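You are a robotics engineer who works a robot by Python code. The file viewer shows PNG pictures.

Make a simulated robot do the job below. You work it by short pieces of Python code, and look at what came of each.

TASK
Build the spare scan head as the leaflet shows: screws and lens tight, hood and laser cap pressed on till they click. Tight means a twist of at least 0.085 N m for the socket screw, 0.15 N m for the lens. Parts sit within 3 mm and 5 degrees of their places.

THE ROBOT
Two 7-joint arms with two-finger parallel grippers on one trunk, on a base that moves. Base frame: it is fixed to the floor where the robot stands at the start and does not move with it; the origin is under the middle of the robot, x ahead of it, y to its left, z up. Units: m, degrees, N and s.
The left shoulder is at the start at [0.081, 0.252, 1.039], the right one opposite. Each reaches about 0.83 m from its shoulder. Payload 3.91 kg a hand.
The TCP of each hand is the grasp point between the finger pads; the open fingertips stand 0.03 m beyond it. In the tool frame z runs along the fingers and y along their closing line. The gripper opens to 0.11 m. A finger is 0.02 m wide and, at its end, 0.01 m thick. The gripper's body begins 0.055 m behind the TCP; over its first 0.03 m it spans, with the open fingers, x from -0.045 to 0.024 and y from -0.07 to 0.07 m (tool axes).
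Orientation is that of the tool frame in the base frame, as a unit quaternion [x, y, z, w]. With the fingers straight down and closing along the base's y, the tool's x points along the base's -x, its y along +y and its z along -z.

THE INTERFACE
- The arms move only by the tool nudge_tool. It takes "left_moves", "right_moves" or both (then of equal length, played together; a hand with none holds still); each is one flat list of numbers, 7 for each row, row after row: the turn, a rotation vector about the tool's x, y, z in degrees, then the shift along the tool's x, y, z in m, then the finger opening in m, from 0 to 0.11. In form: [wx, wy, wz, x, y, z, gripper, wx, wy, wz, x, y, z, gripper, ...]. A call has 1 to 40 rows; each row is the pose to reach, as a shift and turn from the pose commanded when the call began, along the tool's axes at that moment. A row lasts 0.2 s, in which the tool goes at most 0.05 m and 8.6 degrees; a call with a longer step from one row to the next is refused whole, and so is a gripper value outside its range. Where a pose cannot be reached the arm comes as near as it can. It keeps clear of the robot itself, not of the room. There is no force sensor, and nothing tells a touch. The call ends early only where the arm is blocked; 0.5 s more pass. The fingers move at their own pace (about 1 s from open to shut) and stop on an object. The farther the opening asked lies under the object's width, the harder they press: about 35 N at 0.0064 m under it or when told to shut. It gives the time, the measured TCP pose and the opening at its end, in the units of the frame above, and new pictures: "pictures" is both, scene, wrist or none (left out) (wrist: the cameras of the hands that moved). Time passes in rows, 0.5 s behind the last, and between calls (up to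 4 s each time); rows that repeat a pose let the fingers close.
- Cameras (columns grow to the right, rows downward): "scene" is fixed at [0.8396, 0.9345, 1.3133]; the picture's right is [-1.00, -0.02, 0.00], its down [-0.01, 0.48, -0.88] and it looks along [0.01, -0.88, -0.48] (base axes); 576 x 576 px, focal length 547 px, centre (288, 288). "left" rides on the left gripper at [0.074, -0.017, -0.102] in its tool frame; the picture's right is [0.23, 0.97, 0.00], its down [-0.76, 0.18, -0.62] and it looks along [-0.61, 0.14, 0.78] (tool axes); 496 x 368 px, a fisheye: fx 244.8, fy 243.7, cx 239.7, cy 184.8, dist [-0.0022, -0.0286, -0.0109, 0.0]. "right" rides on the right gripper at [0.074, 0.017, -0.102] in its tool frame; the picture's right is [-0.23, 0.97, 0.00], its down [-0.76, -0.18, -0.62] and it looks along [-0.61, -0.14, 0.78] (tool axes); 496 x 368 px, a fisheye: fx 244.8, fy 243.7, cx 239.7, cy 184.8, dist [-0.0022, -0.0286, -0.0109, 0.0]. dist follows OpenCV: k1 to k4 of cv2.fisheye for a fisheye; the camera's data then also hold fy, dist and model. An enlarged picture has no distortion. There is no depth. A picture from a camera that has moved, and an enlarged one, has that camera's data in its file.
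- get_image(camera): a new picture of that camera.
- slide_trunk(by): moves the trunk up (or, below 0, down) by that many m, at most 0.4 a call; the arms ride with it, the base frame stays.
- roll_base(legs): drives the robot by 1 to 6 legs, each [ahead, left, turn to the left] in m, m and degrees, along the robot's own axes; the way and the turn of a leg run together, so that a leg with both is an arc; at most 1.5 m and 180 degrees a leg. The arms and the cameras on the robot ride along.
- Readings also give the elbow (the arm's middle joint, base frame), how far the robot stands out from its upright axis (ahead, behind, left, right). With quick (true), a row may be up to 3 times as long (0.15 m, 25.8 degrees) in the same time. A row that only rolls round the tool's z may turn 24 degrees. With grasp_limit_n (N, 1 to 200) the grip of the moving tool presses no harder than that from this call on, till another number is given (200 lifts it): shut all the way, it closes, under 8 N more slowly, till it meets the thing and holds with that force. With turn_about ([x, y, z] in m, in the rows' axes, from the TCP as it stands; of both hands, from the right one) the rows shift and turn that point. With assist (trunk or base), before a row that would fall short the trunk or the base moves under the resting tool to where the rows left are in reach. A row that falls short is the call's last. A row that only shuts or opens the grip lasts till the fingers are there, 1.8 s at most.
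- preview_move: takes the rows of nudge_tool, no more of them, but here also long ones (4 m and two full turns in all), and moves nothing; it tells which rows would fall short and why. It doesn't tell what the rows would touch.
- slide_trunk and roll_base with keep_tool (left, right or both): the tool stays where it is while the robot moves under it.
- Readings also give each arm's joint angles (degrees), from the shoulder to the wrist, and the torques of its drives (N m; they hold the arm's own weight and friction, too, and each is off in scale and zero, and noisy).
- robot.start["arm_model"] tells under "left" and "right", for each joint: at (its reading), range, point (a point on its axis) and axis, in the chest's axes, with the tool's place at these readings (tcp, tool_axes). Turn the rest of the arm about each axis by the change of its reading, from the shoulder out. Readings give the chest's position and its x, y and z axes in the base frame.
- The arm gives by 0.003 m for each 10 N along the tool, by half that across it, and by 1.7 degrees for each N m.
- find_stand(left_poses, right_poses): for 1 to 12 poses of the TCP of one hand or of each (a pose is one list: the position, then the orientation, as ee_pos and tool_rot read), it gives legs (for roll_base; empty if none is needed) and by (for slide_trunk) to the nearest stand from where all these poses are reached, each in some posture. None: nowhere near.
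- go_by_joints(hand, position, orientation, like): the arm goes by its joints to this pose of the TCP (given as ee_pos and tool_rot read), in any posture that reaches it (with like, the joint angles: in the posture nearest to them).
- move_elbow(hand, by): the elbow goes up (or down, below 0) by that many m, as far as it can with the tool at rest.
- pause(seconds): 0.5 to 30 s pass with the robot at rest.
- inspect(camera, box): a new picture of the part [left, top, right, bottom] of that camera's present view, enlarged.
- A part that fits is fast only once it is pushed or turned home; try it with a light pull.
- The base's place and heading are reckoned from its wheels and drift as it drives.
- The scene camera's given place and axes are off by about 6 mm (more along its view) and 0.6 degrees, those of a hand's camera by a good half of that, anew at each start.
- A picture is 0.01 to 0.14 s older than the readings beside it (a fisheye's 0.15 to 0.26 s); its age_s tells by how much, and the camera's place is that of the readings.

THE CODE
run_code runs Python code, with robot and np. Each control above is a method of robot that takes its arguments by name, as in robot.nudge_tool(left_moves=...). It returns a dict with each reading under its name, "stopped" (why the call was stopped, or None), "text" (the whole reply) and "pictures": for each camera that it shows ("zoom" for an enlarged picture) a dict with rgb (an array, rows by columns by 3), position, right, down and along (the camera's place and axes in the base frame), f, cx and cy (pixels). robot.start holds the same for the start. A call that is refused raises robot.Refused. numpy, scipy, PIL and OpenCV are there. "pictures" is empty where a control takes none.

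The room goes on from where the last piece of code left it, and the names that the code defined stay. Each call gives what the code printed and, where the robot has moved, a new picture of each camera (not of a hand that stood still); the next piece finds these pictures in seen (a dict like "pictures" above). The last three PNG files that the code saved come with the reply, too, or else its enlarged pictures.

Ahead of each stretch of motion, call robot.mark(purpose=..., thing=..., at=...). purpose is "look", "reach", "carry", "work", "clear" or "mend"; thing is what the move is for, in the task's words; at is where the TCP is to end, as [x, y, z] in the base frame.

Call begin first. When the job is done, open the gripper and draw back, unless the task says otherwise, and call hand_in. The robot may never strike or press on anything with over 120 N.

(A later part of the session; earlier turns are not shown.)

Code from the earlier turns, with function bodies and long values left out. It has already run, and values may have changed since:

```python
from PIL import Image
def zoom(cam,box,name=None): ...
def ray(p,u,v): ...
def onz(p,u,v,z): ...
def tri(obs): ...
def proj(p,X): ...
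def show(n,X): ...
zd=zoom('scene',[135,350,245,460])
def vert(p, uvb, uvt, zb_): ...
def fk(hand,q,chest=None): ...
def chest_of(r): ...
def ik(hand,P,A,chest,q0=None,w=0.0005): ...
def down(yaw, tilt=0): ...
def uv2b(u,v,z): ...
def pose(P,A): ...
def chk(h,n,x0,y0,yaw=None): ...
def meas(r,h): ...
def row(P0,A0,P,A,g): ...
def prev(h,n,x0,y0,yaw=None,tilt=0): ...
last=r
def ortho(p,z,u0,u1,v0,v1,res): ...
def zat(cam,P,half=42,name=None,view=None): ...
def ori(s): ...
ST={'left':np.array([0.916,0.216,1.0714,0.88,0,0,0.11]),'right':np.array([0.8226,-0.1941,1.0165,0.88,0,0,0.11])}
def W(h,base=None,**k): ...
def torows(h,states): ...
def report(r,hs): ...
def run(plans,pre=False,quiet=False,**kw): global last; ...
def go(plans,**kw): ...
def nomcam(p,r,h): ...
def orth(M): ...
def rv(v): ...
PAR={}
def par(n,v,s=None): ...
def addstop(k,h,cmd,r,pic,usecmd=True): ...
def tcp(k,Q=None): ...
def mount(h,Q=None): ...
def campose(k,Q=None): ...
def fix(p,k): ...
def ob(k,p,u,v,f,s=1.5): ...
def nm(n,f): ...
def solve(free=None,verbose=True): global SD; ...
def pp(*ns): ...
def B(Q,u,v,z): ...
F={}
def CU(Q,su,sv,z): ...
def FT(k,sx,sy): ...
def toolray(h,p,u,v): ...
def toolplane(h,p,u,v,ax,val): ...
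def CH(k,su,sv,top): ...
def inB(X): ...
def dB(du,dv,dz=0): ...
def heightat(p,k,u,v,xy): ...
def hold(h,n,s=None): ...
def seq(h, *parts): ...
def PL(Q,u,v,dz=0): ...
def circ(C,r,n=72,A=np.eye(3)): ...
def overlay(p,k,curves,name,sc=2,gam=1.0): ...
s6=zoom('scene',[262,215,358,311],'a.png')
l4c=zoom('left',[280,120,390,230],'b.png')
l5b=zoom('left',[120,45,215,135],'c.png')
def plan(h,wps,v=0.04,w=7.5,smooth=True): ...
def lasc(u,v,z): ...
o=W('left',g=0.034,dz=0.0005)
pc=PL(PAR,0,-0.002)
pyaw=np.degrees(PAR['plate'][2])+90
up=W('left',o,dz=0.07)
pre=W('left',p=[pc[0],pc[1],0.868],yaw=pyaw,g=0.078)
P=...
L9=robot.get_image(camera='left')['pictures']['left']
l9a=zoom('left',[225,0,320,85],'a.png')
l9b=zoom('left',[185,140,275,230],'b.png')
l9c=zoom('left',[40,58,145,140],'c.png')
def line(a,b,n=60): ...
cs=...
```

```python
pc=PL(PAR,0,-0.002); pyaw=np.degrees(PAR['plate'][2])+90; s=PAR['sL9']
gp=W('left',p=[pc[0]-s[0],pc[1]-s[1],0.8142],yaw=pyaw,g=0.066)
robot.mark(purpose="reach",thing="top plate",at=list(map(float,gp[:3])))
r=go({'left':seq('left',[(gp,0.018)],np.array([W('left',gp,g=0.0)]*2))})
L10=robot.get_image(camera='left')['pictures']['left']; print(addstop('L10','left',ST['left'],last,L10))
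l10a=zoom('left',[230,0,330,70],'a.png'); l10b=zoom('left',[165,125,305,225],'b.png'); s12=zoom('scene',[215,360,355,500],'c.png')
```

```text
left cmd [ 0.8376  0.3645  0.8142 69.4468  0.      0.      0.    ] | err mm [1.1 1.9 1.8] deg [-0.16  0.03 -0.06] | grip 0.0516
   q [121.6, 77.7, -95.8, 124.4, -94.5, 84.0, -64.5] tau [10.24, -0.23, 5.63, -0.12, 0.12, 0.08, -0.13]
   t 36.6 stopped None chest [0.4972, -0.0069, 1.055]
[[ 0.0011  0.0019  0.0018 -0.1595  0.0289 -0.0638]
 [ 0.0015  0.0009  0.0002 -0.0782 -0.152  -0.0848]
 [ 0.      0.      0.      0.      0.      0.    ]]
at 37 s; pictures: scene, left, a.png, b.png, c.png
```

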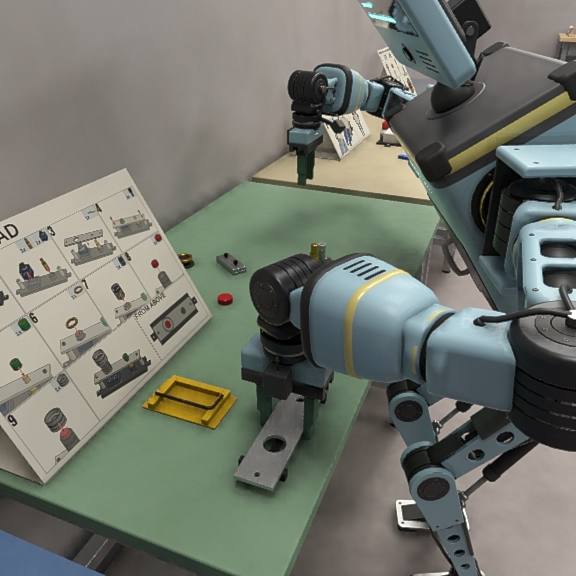

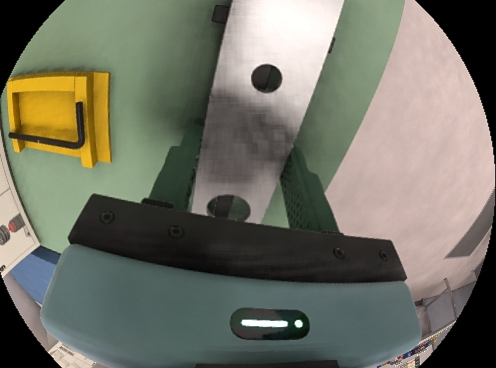

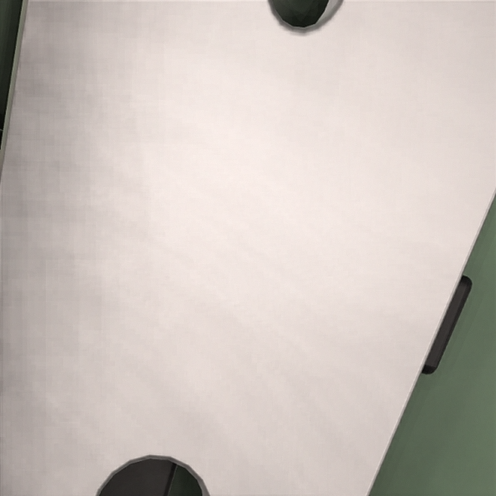

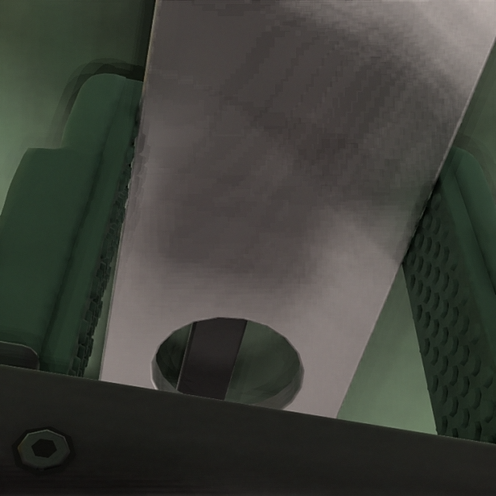

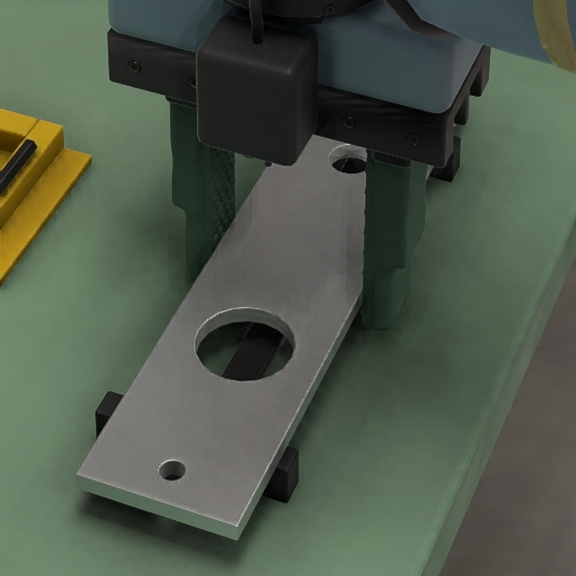

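```python
for p,uv in[(l9a,(265,60.5)),(l9a,(174.5,412.5)),(l9b,(267,171)),(l9b,(208,403))]: print(toolplane('left',p,*uv,2,0.0718))
l10c=zoom('left',[225,35,310,120],'a.png'); l10d=zoom('left',[255,0,345,10],'b.png'); print(l10d['f'],l10d['cx'],l10d['cy'])
l10e=zoom('left',[15,68,120,175],'c.png')
for p,uv in[(l10b,(227,364))]: print(toolplane('left',p,*uv,2,0.018))
q=fix(s12,'S')
for n,uv in dict(phC=(245,344),phL=(172.5,470),plLN=(239,527),plLF=(77,477)).items(): print(n,(onz(q,*uv,0.797)-F[n](PAR))*1000)
```

```text
[0.0973 0.0021 0.0718]
[0.0473 0.0024 0.0718]
[-0.0477  0.0027  0.0718]
[-0.1034  0.0031  0.0718]
922.2 -71.5 1157.3
[-0.0429 -0.0005  0.018 ]
phC [-1.9512  0.706   0.0241]
phL [-2.0456  0.3488  0.0241]
plLN [-2.4553  0.7738  0.0241]
plLF [-2.4952  1.831   0.0241]
at 37 s; pictures: a.png, b.png, c.png
```

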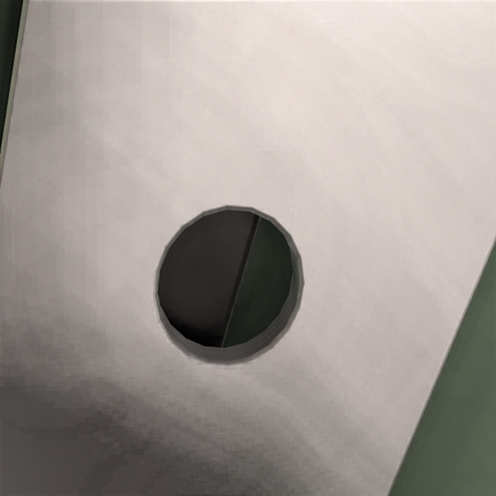

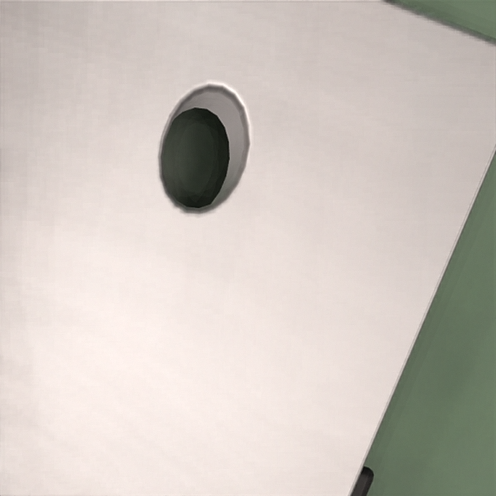

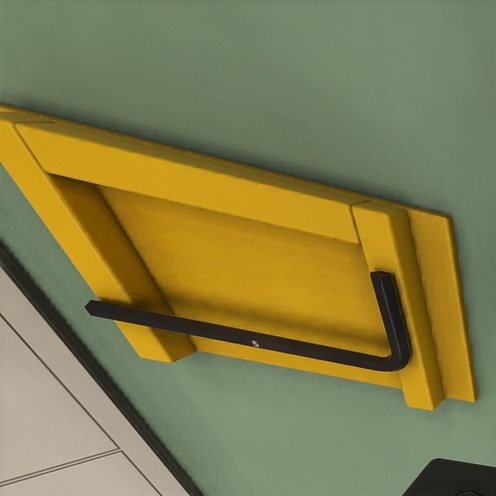

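```python
TR={'trNR':[(473,212),(452,217),(535,255)],'trNL':[(481,410),(477,403),(418,412)],'nb1':[(415,413),(408,407),(346,363)],'nb2':[(441,416),(434,411),(378,371)],'fb1':[(153,361),(141,358),(66,278)],'fb2':[(183,365),(171,362),(96,286)],'key5':[(276,343),(255,344),(254,261)]}
for n,l in TR.items():
    X,e=tri([(fix(l9c,'L9'),*l[0]),(fix(zd,'S'),*l[2])]); par(n,X)
    for k,p,uv in zip(('L9','L10','S'),(l9c,l10e,zd),l): ob(k,p,*uv,n,1.5)
par('pih',[-0.002,0,0.018,0,0,0],[.003,.002,.003,.5,.5,1])
def PH(k,u,v,dz=0,nme='pih'):
    def f(Q):
        P,A=tcp(k,Q);c=Q[nme]; vv=v(Q) if callable(v) else v; uu=u(Q) if callable(u) else u
        return P+A@(c[:3]+rv(c[3:])@np.array([-vv,-uu,-dz]))
    return nm('pih',f)
vR=lambda Q:-Q['post'][0];vL=lambda Q:Q['post'][0];vS=lambda Q:Q['sockp'][0];vC=lambda Q:Q['pock'][0]
ob('L10',l10c,229.5,285,PH('L10',0,vS));ob('L10',l10d,205,148,PH('L10',0,vR));ob('L10',l10b,227,364,PH('L10',0,vC),3)
ob('S',s12,245,344,PH('L10',0,vC));ob('S',s12,172.5,470,PH('L10',0,vL))
solve(); pp('sL9','sL10','pih','mleft','zt',*TR)
```

```text
rms 0.53 bad: []
sL9 [ 0.0014 -0.0012  0.0008 -0.1362 -0.0192 -0.1073] +- [0.0004 0.0005 0.0004 0.082  0.0777 0.0858]
sL10 [ 0.0004  0.0014  0.0005 -0.083  -0.0215  0.065 ] +- [0.0004 0.0005 0.0004 0.0831 0.0805 0.1025]
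pih [-0.      0.0002  0.0179 -0.      0.0878  0.0837] +- [0.0003 0.0002 0.0008 0.5    0.2869 0.1663]
mleft [ 0.0017 -0.0024 -0.0033  0.0927 -0.002   0.0522] +- [0.0004 0.0003 0.0006 0.0792 0.107  0.0737]
zt [0.7779] +- [0.0007]
trNR [0.9133 0.3002 0.7786] +- [0.0005 0.0006 0.0009]
trNL [0.9377 0.3656 0.7804] +- [0.0006 0.0007 0.0009]
nb1 [0.9572 0.3587 0.7907] +- [0.0006 0.0007 0.0008]
nb2 [0.9483 0.3615 0.7906] +- [0.0006 0.0007 0.0008]
fb1 [1.0392 0.3271 0.7909] +- [0.0007 0.0007 0.0009]
fb2 [1.0302 0.33   0.7907] +- [0.0007 0.0007 0.0009]
key5 [0.9872 0.3258 0.7967] +- [0.0006 0.0006 0.0008]
at 37 s; pictures: none, as the robot has not moved
```

```python
zt=PAR['zt'][0]; bc=B(PAR,0,0,0); byaw=np.degrees(PAR['base'][2])
tg=W('left',p=[bc[0]-0.0008,bc[1]-0.0003,zt+0.076+0.006+0.018-0.001],yaw=byaw+90)
P=seq('left',[(W('left',dz=0.04),0.02),W('left',dp=[-0.005,-0.06,0.082]),W('left',tg,dp=dB(0,0.04),z=0.896),(W('left',tg,z=0.889),0.02),(tg,0.006)],np.array([tg]*2))
robot.mark(purpose="carry",thing="top plate",at=[float(bc[0]),float(bc[1]),0.853])
r=go({'left':P})
L11=robot.get_image(camera='left')['pictures']['left']; print(addstop('L11','left',ST['left'],last,L11))
l11a=zoom('left',[225,35,310,120],'a.png'); l11b=zoom('left',[255,0,345,10],'b.png'); s13=zoom('scene',[255,215,351,311],'c.png')
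```

```text
left cmd [ 0.8084 -0.0581  0.8769 69.081   0.      0.      0.    ] | err mm [ 2.1 -2.3  0.4] deg [ 0.09  0.06 -0.02] | grip 0.0516
   q [131.3, 4.5, -93.5, 107.3, -83.1, 85.0, -9.7] tau [17.17, 0.84, 6.18, -1.77, 0.12, 0.07, -0.14]
   t 41.1 stopped None chest [0.4964, -0.0079, 1.057]
[[ 0.0021 -0.0023  0.0004  0.0944  0.065  -0.0168]
 [ 0.0017 -0.0023 -0.0005  0.2377 -0.0439 -0.2799]
 [ 0.      0.      0.      0.      0.      0.    ]]
at 41 s; pictures: scene, left, a.png, b.png, c.png
```

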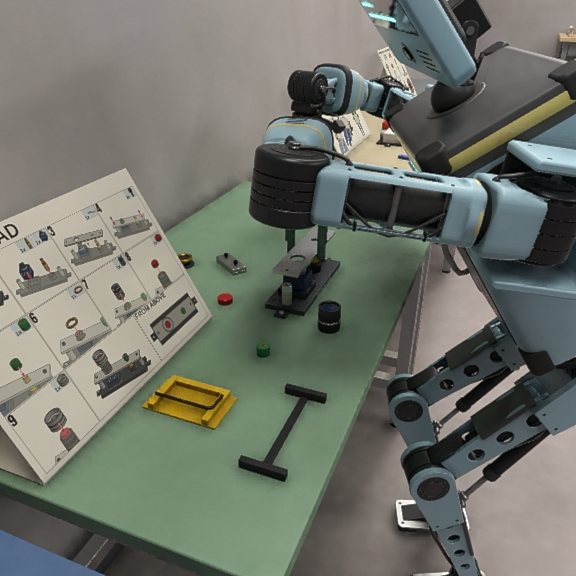

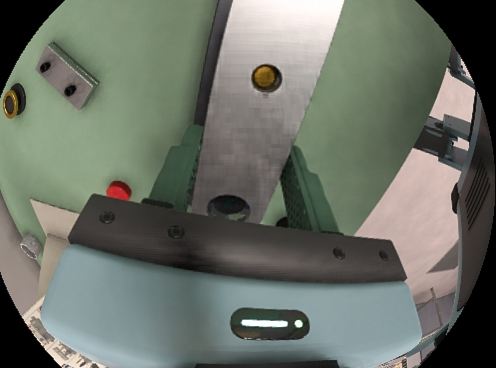

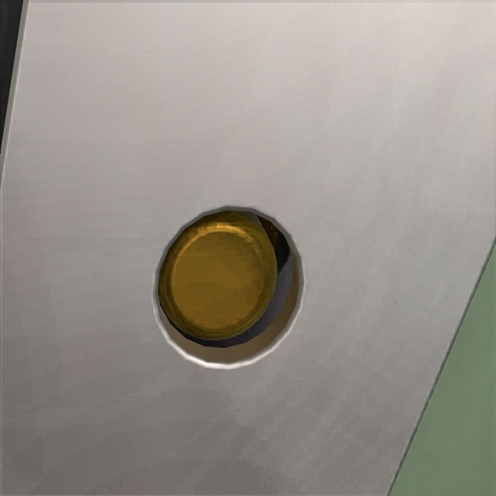

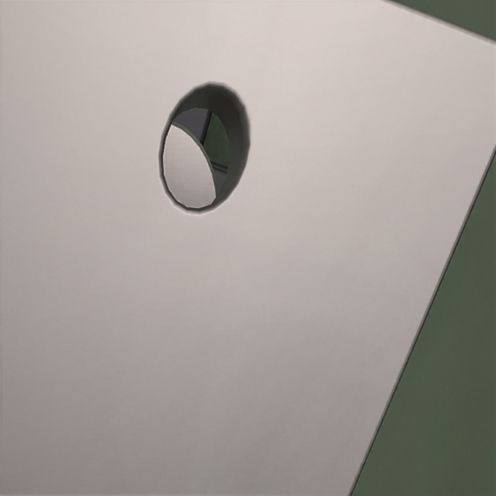

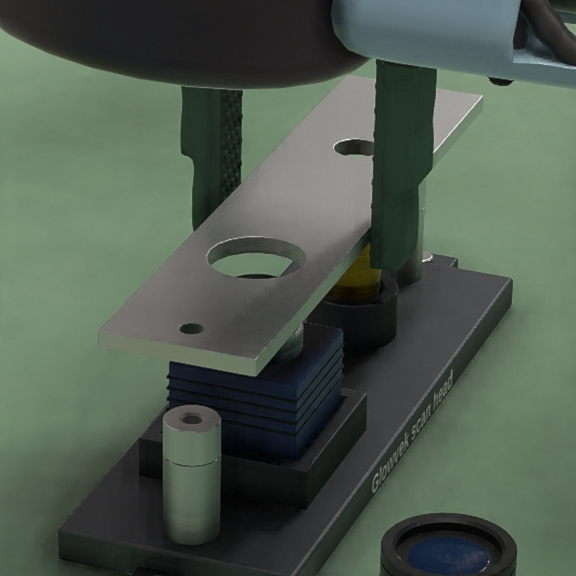

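```python
l11c=zoom('left',[16,228,52,268],'a.png'); l11d=zoom('left',[35,45,105,115],'b.png'); l11e=zoom('left',[95,150,255,235],'c.png')
print(l11c['f'],l11d['f'])
```

```text
934.0 557.0
at 41 s; pictures: a.png, b.png, c.png
```

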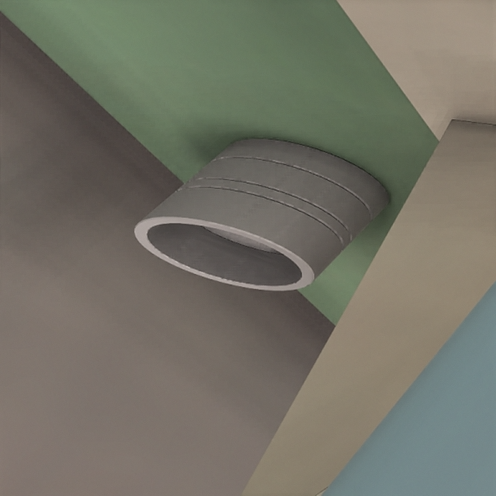

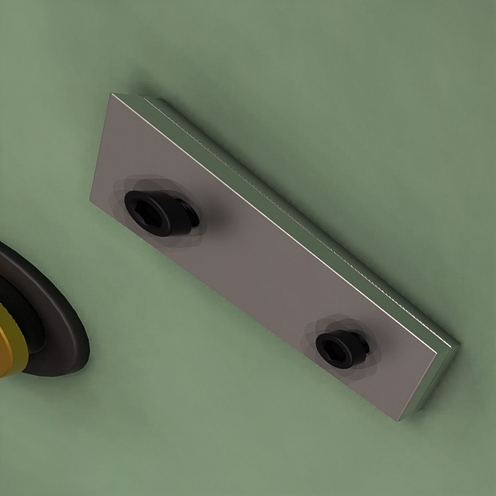

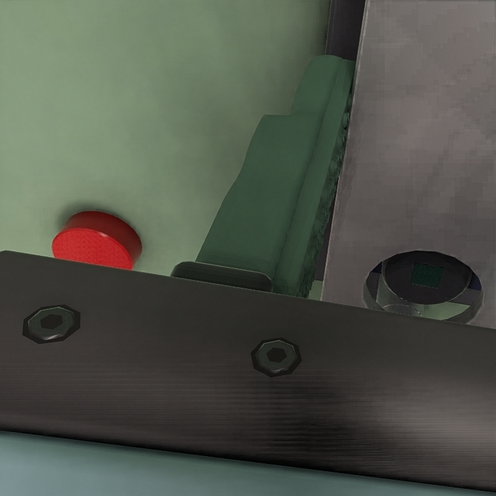

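```python
par('lasin',[0,-0.05,0.0695],[.0006,.0006,.0008]); par('camin',[0,0.045,0.071],[.0004,.0004,.0008])
F['lasin']=nm('lasin',lambda Q:B(Q,*Q['lasin'])); F['camin']=nm('camin',lambda Q:B(Q,*Q['camin']))
ob('L11',l11a,217,281,F['lasin'],2);ob('L11',l11e,428,274,F['camin'],1.5);ob('S',s6,214,289,F['camin']);ob('L4',l4c,240,372,F['camin'])
ob('L11',l11d,334,351,'scr1',2);ob('L11',l11d,146,213,'scr2',2.5);ob('L11',l11e,92,250,'filt',2.5)
ob('L11',l11a,229.5,286,PH('L11',0,vS));ob('L11',l11b,205,148,PH('L11',0,vR))
for uv,a in[((256,257.5),(0,vC)),((190.5,329),(0,vL)),((99,331),(lambda Q:Q['pdim'][0],lambda Q:Q['pdim'][1])),((256,360),(lambda Q:-Q['pdim'][0],lambda Q:Q['pdim'][1])),((483,96),(lambda Q:-Q['pdim'][0],lambda Q:-Q['pdim'][1]))]: ob('S',s13,*uv,PH('L11',*a))
solve(); pp('sL11','pih','lasin','camin')
for n,v in dict(R=vR,S=vS,C=vC,L=vL).items(): print(n,inB(PH('L11',0,v)(PAR)),v(PAR))
overlay(l11b,'L11',[circ(F['postR'](PAR),0.0085),circ(PH('L11',0,vR)(PAR),0.004)],'a.png')
```

```text
rms 0.54 bad: [('L10', 'pih', [0.1, 3.0])]
sL11 [ 0.0011 -0.0013 -0.0001  0.1925  0.0465 -0.1316] +- [0.0003 0.0004 0.0004 0.0847 0.0795 0.0726]
pih [ 0.      0.0001  0.0175 -0.0774  0.0139  0.0835] +- [0.0003 0.0002 0.0006 0.4212 0.1608 0.1151]
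lasin [ 0.0002 -0.0494  0.0696] +- [0.0003 0.0004 0.0008]
camin [-0.0001  0.0453  0.0714] +- [0.0002 0.0003 0.0004]
R [ 0.0004 -0.1015  0.081 ] -0.1001281429336793
S [ 0.0006 -0.0516  0.0811] -0.05021692824768209
C [0.001  0.0435 0.0813] 0.04490454966919988
L [0.0012 0.0987 0.0815] 0.1001281429336793
at 41 s; pictures: a.png
```

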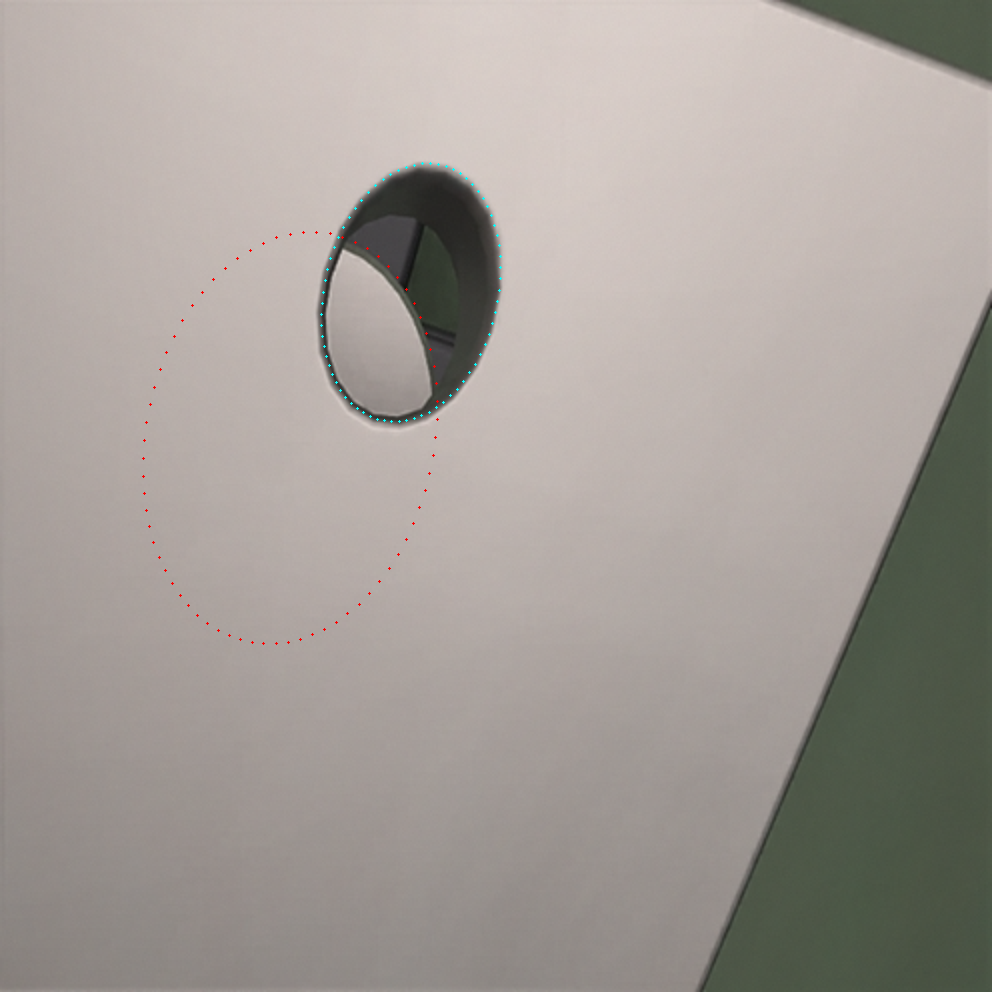

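```python
a=W('left',dp=dB(-0.0008,0.0015),dz=-0.002,dyaw=0.22); b=W('left',a,dz=-0.014)
r=go({'left':seq('left',[(a,0.003),(b,0.005)],np.array([b]))})
L12=robot.get_image(camera='left')['pictures']['left']; print(addstop('L12','left',ST['left'],last,L12))
l12a=zoom('left',[225,35,310,120],'a.png'); l12b=zoom('left',[255,0,345,10],'b.png'); s14=zoom('scene',[255,215,351,311],'c.png'); l12e=zoom('left',[95,150,255,235])
```

```text
left cmd [ 0.8081 -0.0564  0.8609 69.301   0.      0.      0.    ] | err mm [0.4 0.6 0.8] deg [ 0.22 -0.12  0.18] | grip 0.0516
   q [130.0, 4.8, -95.0, 108.0, -84.9, 83.9, -8.8] tau [17.25, 0.35, 6.28, -1.41, 0.1, 0.1, -0.14]
   t 42.4 stopped None chest [0.4963, -0.0079, 1.057]
[[ 0.0004  0.0006  0.0008  0.2245 -0.1233  0.1762]
 [ 0.0009 -0.0004  0.0004  0.1846 -0.1122  0.0939]
 [ 0.      0.      0.      0.      0.      0.    ]]
at 42 s; pictures: scene, left, a.png, b.png, c.png
```

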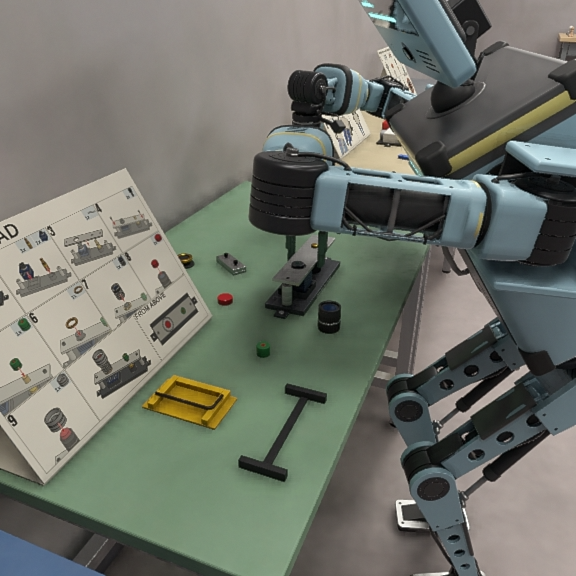

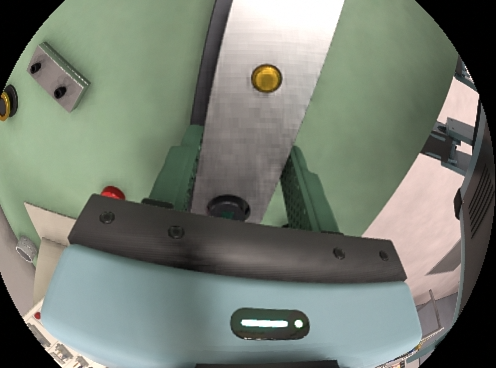

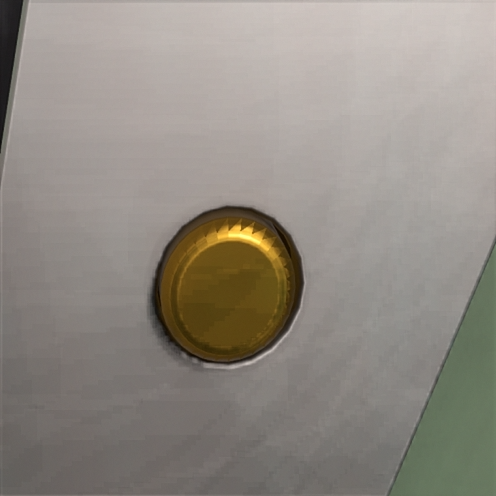

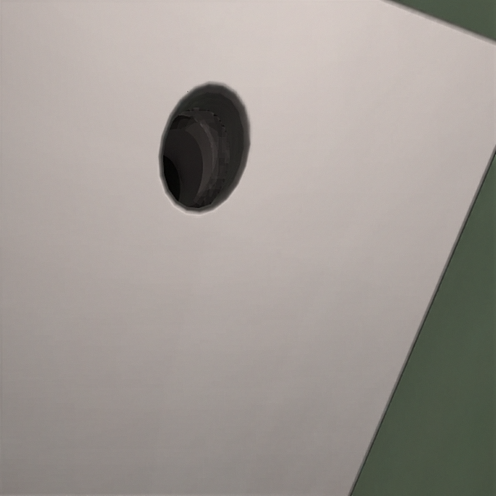

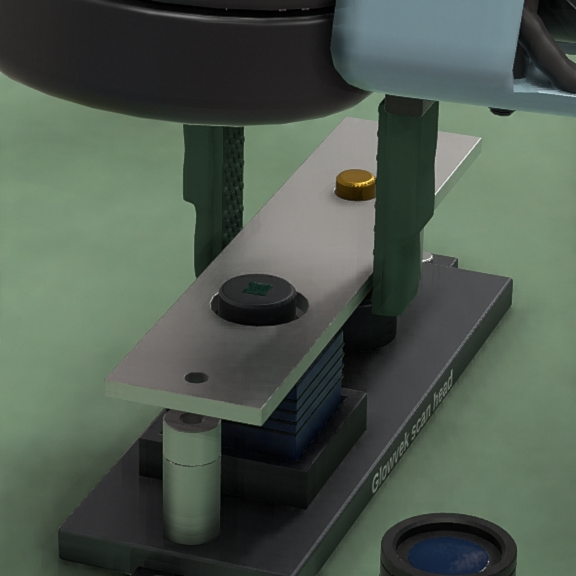

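```python
ob('L12',l12a,229.5,286,PH('L12',0,vS));ob('L12',l12b,205,148,PH('L12',0,vR));ob('L12',l12a,228,292,F['lasin'],2)
for uv,a in[((196.5,377.5),(0,vL)),((106,380),(lambda Q:Q['pdim'][0],lambda Q:Q['pdim'][1])),((263,409),(lambda Q:-Q['pdim'][0],lambda Q:Q['pdim'][1])),((481,138),(lambda Q:-Q['pdim'][0],lambda Q:-Q['pdim'][1]))]: ob('S',s14,*uv,PH('L12',*a))
solve(); pp('sL12')
for n,v in dict(R=vR,S=vS,C=vC,L=vL).items(): print(n,inB(PH('L12',0,v)(PAR)),v(PAR))
overlay(l12b,'L12',[circ(F['postR'](PAR),0.0037),circ(F['postR'](PAR)-[0,0,0.001],0.0028),circ(PH('L12',0,vR)(PAR),0.004)],'a.png',gam=0.45)
overlay(l5b,'L5',[circ(F['postR'](PAR),0.0037),circ(F['postR'](PAR)-[0,0,0.001],0.0028),circ(F['postR'](PAR),0.0085)],'b.png',gam=0.8)
```

```text
rms 0.54 bad: [('L10', 'pih', [0.3, 3.3])]
sL12 [ 0.0004 -0.0001  0.0005  0.179  -0.0973  0.1772] +- [0.0003 0.0004 0.0004 0.0795 0.0822 0.081 ]
R [-0.0003 -0.0991  0.0656] -0.10011232883394919
S [-0.0007 -0.0492  0.0658] -0.050212208426195025
C [-0.0013  0.0459  0.0661] 0.04490597073590334
L [-0.0017  0.1011  0.0663] 0.10011232883394919
at 42 s; pictures: a.png, b.png
```

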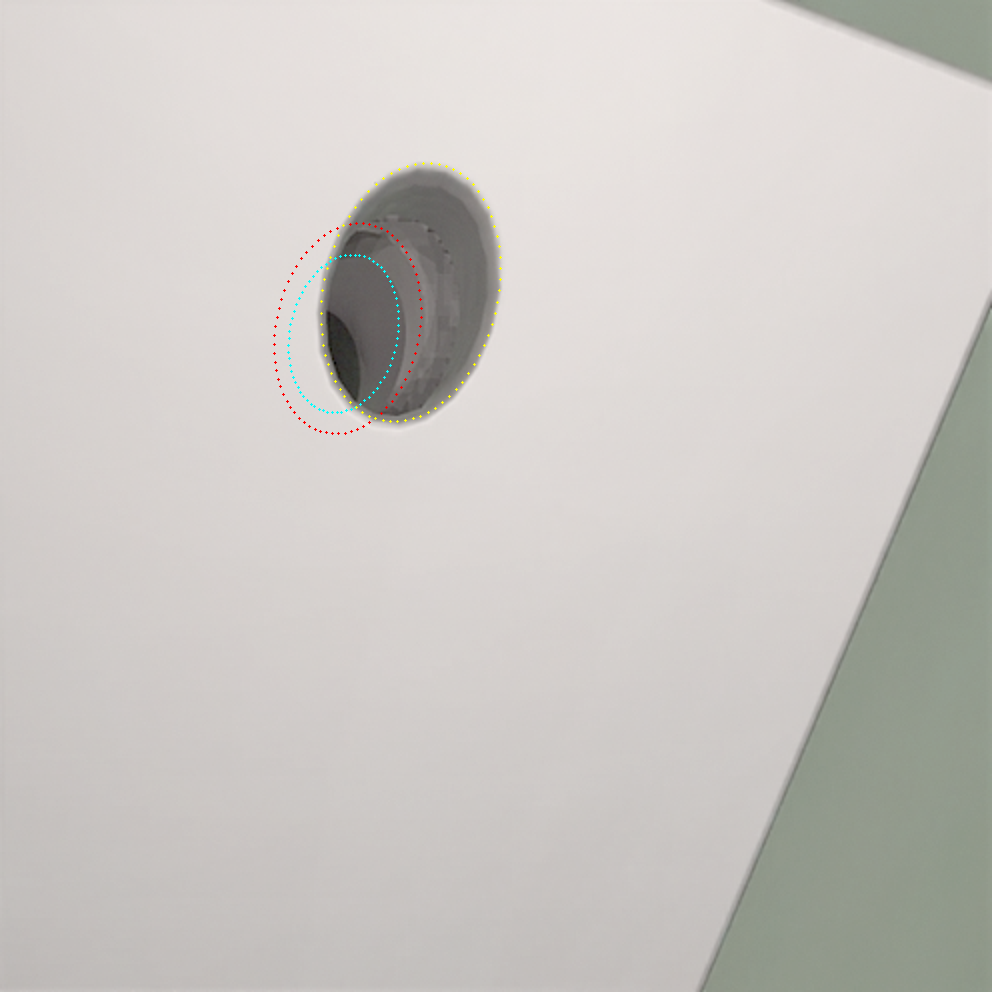

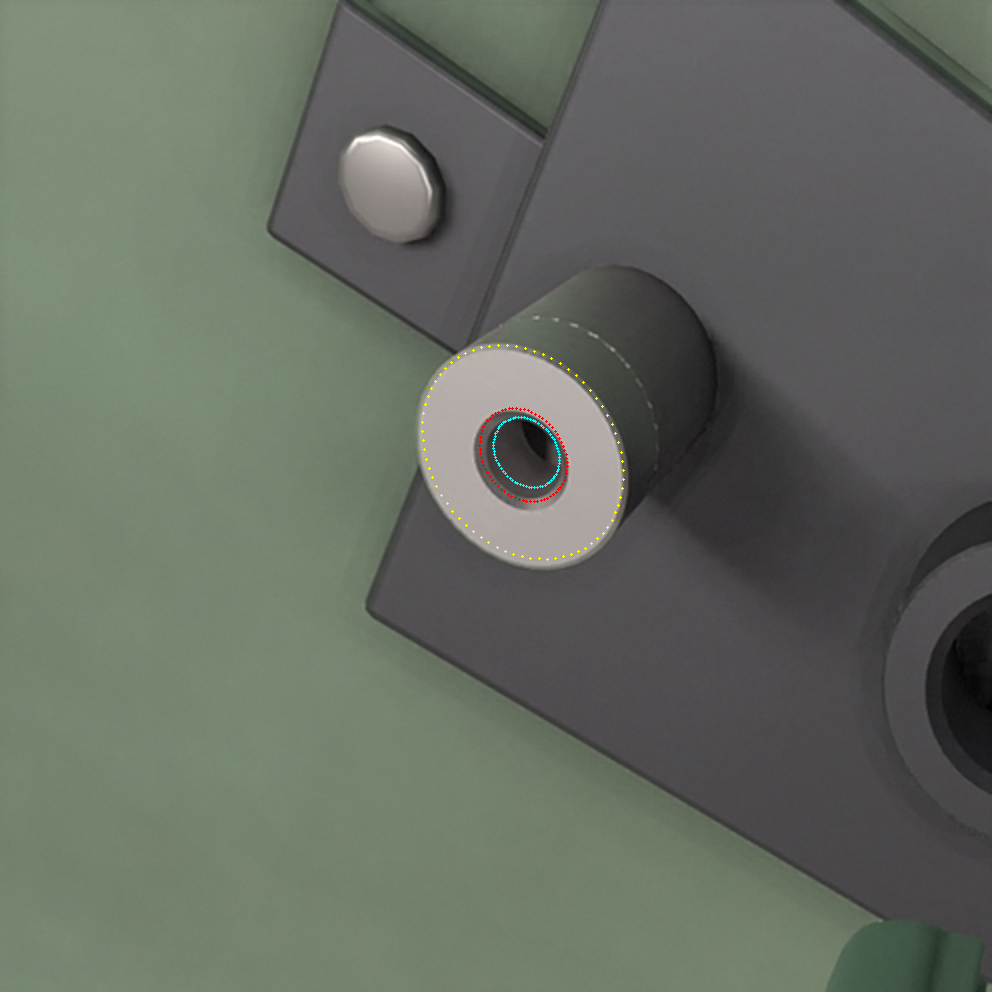

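```python
a=W('left',dp=dB(0.0008,-0.0008),dz=-0.001,dyaw=-0.3); b=W('left',a,dz=-0.0065)
r=go({'left':seq('left',[(a,0.003),(b,0.003)],np.array([b]))})
L13=robot.get_image(camera='left')['pictures']['left']; print(addstop('L13','left',ST['left'],last,L13))
l13a=zoom('left',[225,35,310,120],'a.png'); l13b=zoom('left',[255,0,345,10]); s15=zoom('scene',[255,215,351,311],'c.png')
def gam(p,name,g=0.5,sc=1):
    a=(255*(p['rgb']/255.)**g).astype(np.uint8); Image.fromarray(a).resize((a.shape[1]*sc,a.shape[0]*sc),Image.BICUBIC).save(name)
gam(l13b,'b.png',0.45)
```

```text
left cmd [ 0.8086 -0.0575  0.8534 69.001   0.      0.      0.    ] | err mm [ 0.8 -0.1  1.8] deg [ 0.16 -0.03  0.06] | grip 0.0516
   q [129.3, 4.6, -95.6, 107.7, -85.7, 83.4, -9.4] tau [17.53, 0.5, 6.04, -1.35, 0.13, 0.08, -0.13]
   t 43.7 stopped None chest [0.4963, -0.0079, 1.057]
[[ 0.0008 -0.0001  0.0018  0.1593 -0.0295  0.0632]
 [ 0.0012 -0.0022  0.0002  0.2051 -0.0272 -0.0446]
 [ 0.      0.      0.      0.      0.      0.    ]]
at 44 s; pictures: scene, left, a.png, c.png, b.png
```

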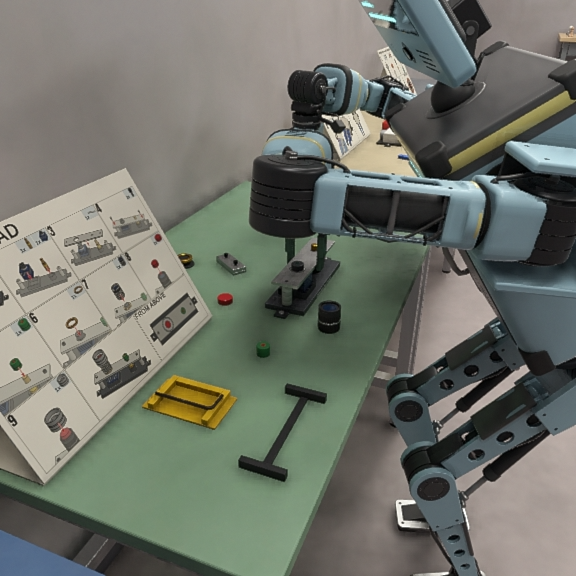

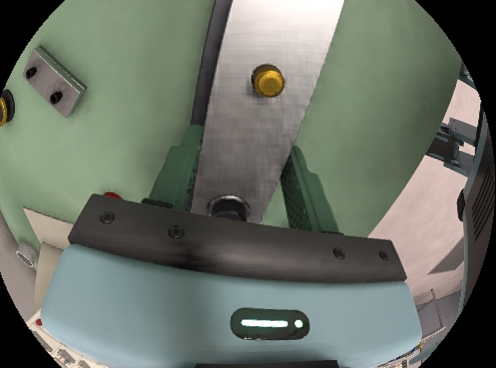

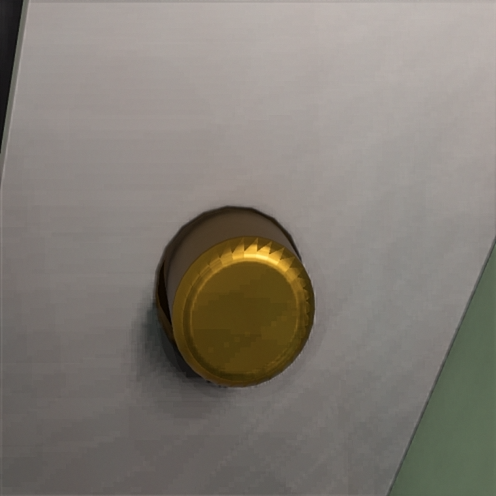

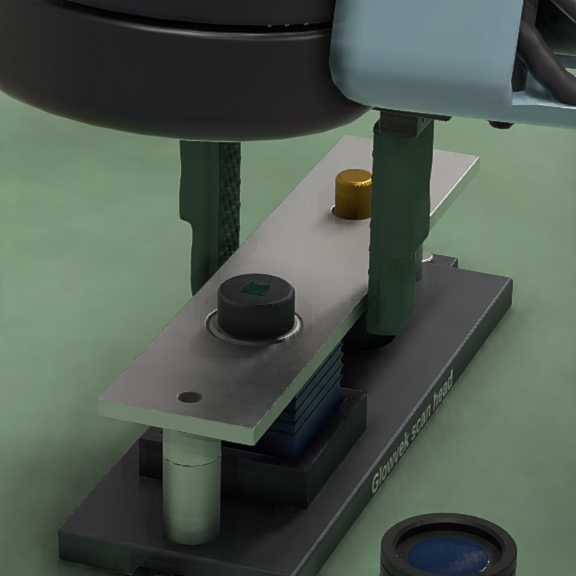

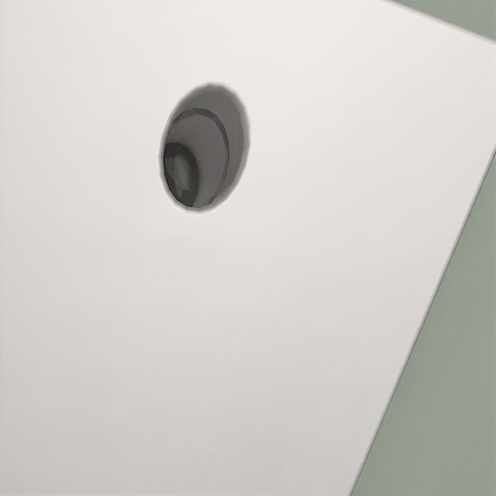

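```python
ob('L13',l13a,229.5,286,PH('L13',0,vS));ob('L13',l13b,205,148,PH('L13',0,vR));ob('L13',l13a,245,316,F['lasin'],2)
for uv,a in[((189.5,397),(0,vL)),((99,399),(lambda Q:Q['pdim'][0],lambda Q:Q['pdim'][1])),((255,429),(lambda Q:-Q['pdim'][0],lambda Q:Q['pdim'][1])),((479,156),(lambda Q:-Q['pdim'][0],lambda Q:-Q['pdim'][1])),((345,135),(lambda Q:Q['pdim'][0],lambda Q:-Q['pdim'][1]))]: ob('S',s15,*uv,PH('L13',*a))
solve(); pp('sL13')
for n,v in dict(R=vR,S=vS,C=vC,L=vL).items(): print(n,inB(PH('L13',0,v)(PAR)),v(PAR))
overlay(l13b,'L13',[circ(F['postR'](PAR)-[0,0,0.0008],0.0032),circ(PH('L13',0,vR,-0.006)(PAR),0.0034)],'a.png',gam=0.4,sc=3)
im=Image.open('a.png').crop((350,150,900,750)); im.save('a.png')
overlay(s15,'S',[circ(B(PAR,0,0.1001,0.0585),0.004),circ(B(PAR,0,0.045,0.0585),0.0158),circ(B(PAR,0,0.1001,0.0108),0.009)],'b.png')
```

```text
rms 0.54 bad: [('L10', 'pih', [0.3, 3.3])]
sL13 [ 0.0011 -0.      0.0007  0.1609 -0.0229  0.018 ] +- [0.0003 0.0003 0.0003 0.0772 0.0819 0.0717]
R [ 0.0003 -0.0995  0.0583] -0.10012902403799832
S [ 0.0004 -0.0496  0.0584] -0.05020312009620697
C [0.0005 0.0455 0.0588] 0.04491725496275089
L [0.0006 0.1007 0.0589] 0.10012902403799832
at 44 s; pictures: a.png, b.png
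```

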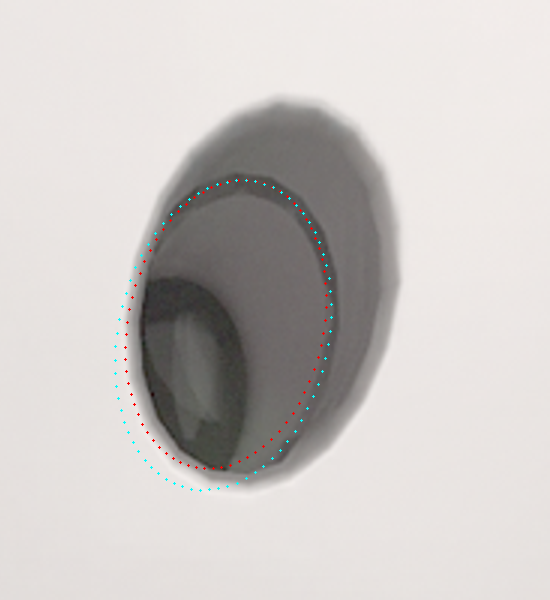

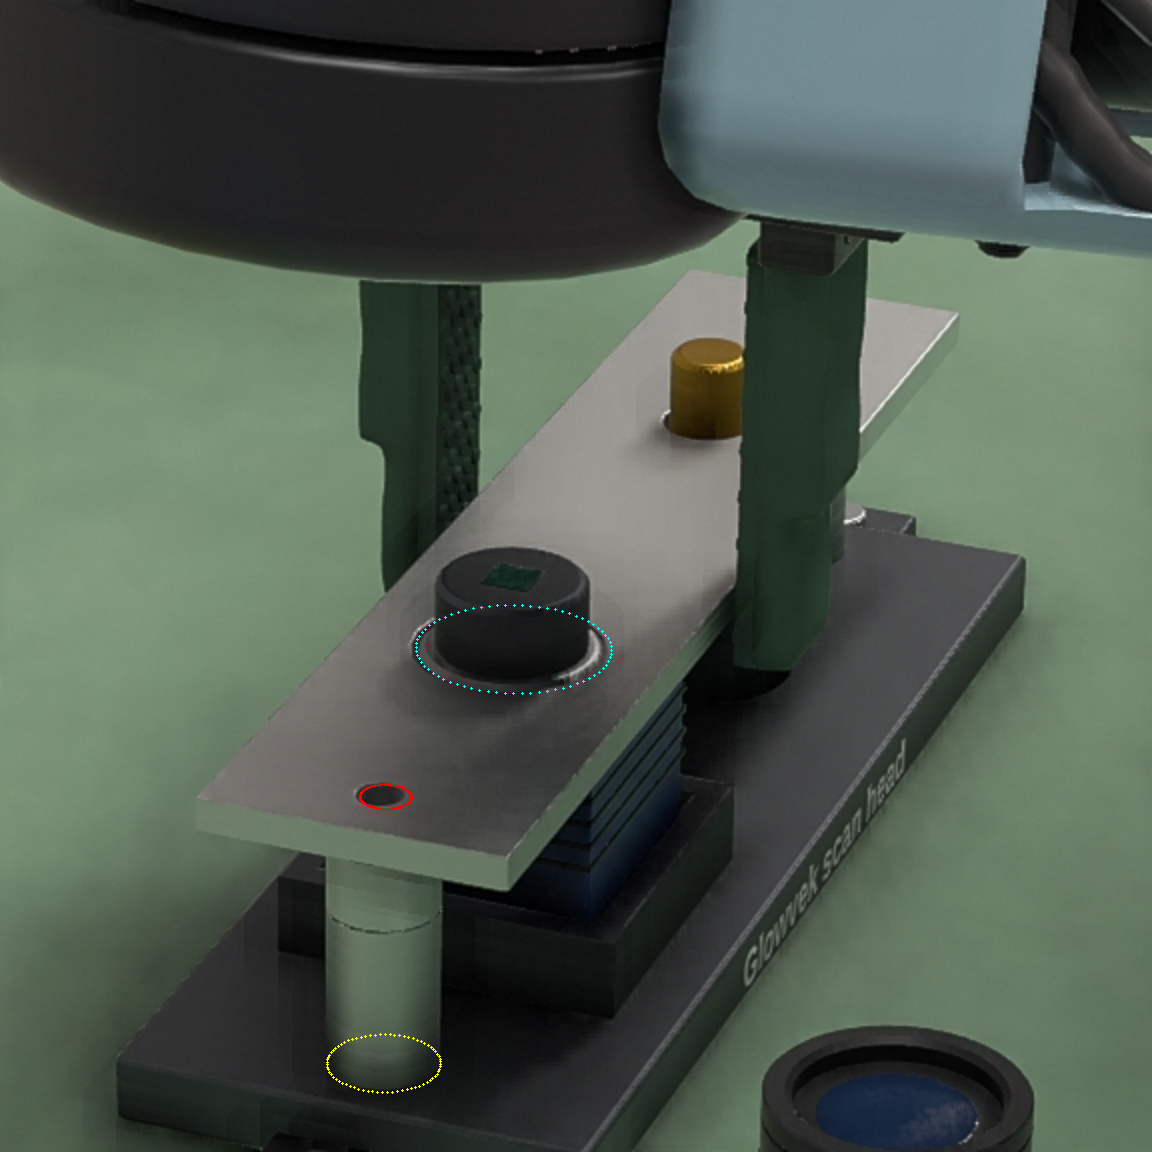

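```python
a=W('left',dp=dB(-0.0003,-0.0002),dz=-0.0004,dyaw=0.08); b=W('left',a,dz=-0.002)
r=go({'left':np.array([a,W('left',a,dz=-0.001),b,b])})
L14=robot.get_image(camera='left')['pictures']['left']; addstop('L14','left',ST['left'],last,L14)
l14a=zoom('left',[225,35,310,120]); l14b=zoom('left',[255,0,345,10]); s16=zoom('scene',[255,215,351,311])
gam(l14b,'a.png',0.45)
overlay(s16,'S',[circ(B(PAR,0,0.1001,0.0574),0.004),circ(B(PAR,0,0.045,0.0574),0.0158),circ(B(PAR,0,0.1001,0.0108),0.009)],'b.png')
```

```text
left cmd [ 0.8083 -0.0575  0.851  69.081   0.      0.      0.    ] | err mm [1.2 0.8 4.1] deg [-0.16  0.03 -0.02] | grip 0.0516
   q [129.1, 4.7, -95.7, 107.7, -86.0, 83.2, -9.4] tau [15.56, 0.06, 4.91, -1.26, 0.08, -0.02, -0.12]
   t 44.6 stopped None chest [0.4959, -0.0077, 1.0571]
at 45 s; pictures: scene, a.png, b.png
```

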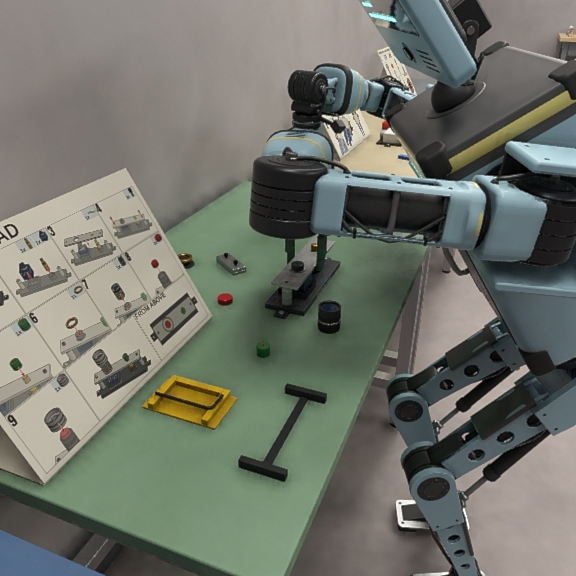

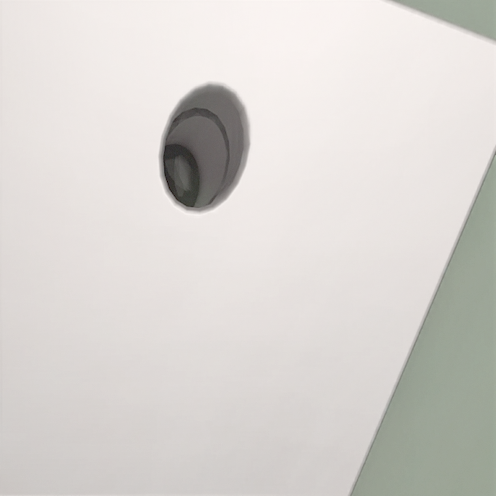

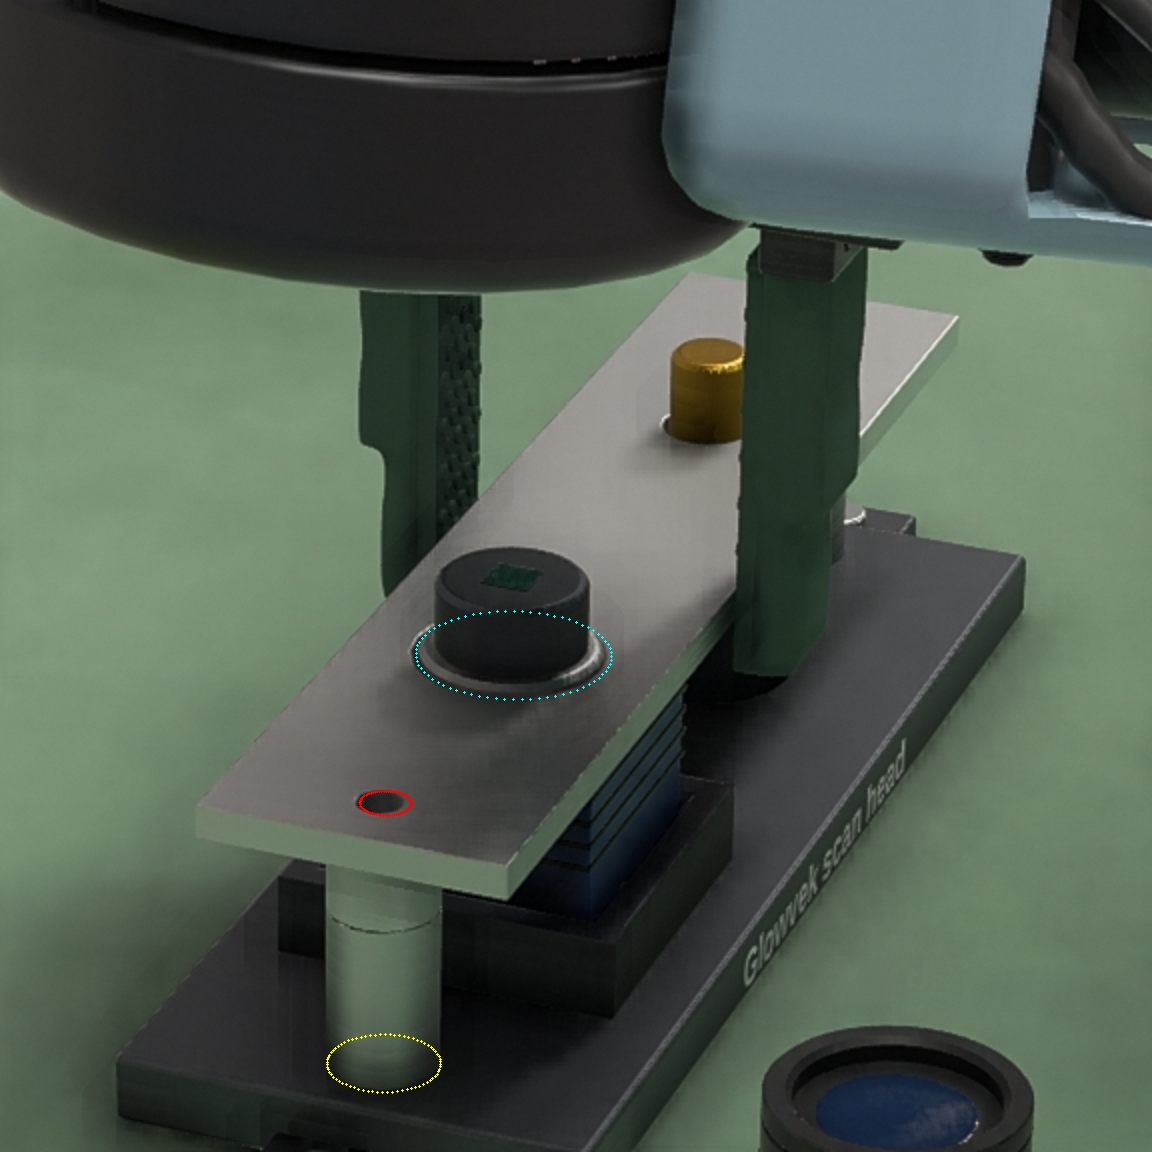

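```python
o=W('left',g=0.07,dz=0.0005); up=W('left',o,dz=0.055)
park=W('left',p=[0.69,0.42,0.915],yaw=35,g=0.07)
PLf=seq('left',np.array([o]),[(up,0.02),W('left',up,dp=[0.0,0.10,0.015]),W('left',park,p=[0.75,0.30],yaw=45),park])
s1=PAR['scr1']; print(s1)
pre=W('right',p=[s1[0]-0.0005,s1[1]+0.0005,s1[2]+0.03+0.022],yaw=-10,g=0.028)
PRt=seq('right',[W('right',pre,dp=[-0.02,-0.04,0.035]),(W('right',pre,dz=0.008),0.02),(pre,0.005)],np.array([pre]*2))
print(len(PLf),len(PRt))
robot.mark(purpose="clear",thing="top plate",at=list(map(float,park[:3])))
r=go({'left':PLf[:8]},quiet=True)
robot.mark(purpose="reach",thing="socket screw",at=[float(s1[0]),float(s1[1]),0.826])
r=go({'left':PLf[8:],'right':PRt})
R8=robot.get_image(camera='right')['pictures']['right']; print(addstop('R8','right',ST['right'],last,R8))
r8a=zoom('right',[190,75,280,165]); gam(r8a,'a.png',0.6); s17=zoom('scene',[255,215,351,311],'b.png'); s18=zoom('scene',[185,215,281,311],'c.png')
```

```text
[ 0.9579 -0.1208  0.8003]
19 15
Traceback (most recent call last):
  File "code66", line 12, in <module>
    r=go({'left':PLf[8:],'right':PRt})
  File "code21", line 61, in go
    if 'short' in t: raise RuntimeError(t)
                     ^^^^^^^^^^^^^^^^^^^^^
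RuntimeError: left hand would fall short: row 6, 7, 8, 9, 10, 11 (row 6: joint 4 at its end (1 is at the shoulder); short by 0.013 m and 1.0 degrees; another posture of the arm reaches the last pose; with assist the robot looks for a place from which the rows are in reach)
at 47 s; pictures: scene, left
```

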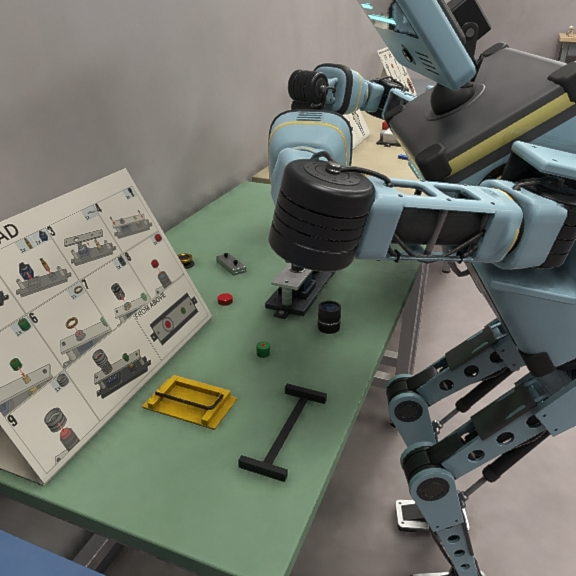

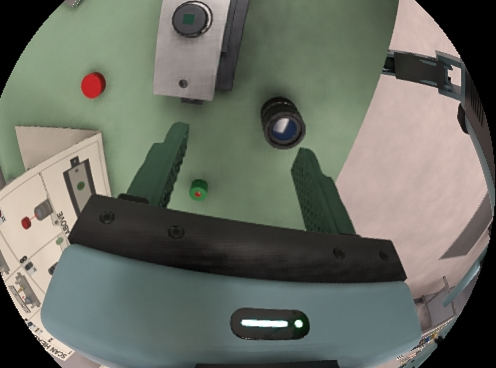

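```python
L15=robot.get_image(camera='left')['pictures']['left']
l15a=zoom('left',[150,50,220,120]); gam(l15a,'a.png',0.6,2); l15b=zoom('left',[15,255,85,345],'b.png'); l15c=zoom('left',[245,85,325,165],'c.png')
for pk_ in([0.72,0.46,0.915],[0.72,0.44,0.93]):
    park=W('left',p=pk_,yaw=35,g=0.07)
    PLf=plan('left',[W('left',park,p=[0.79,0.28],yaw=48),park])
    run({'left':PLf,'right':PRt},pre=True)
```

```text
15 rows: every row is in reach
15 rows: every row is in reach
at 47 s; pictures: scene, a.png, b.png, c.png
```

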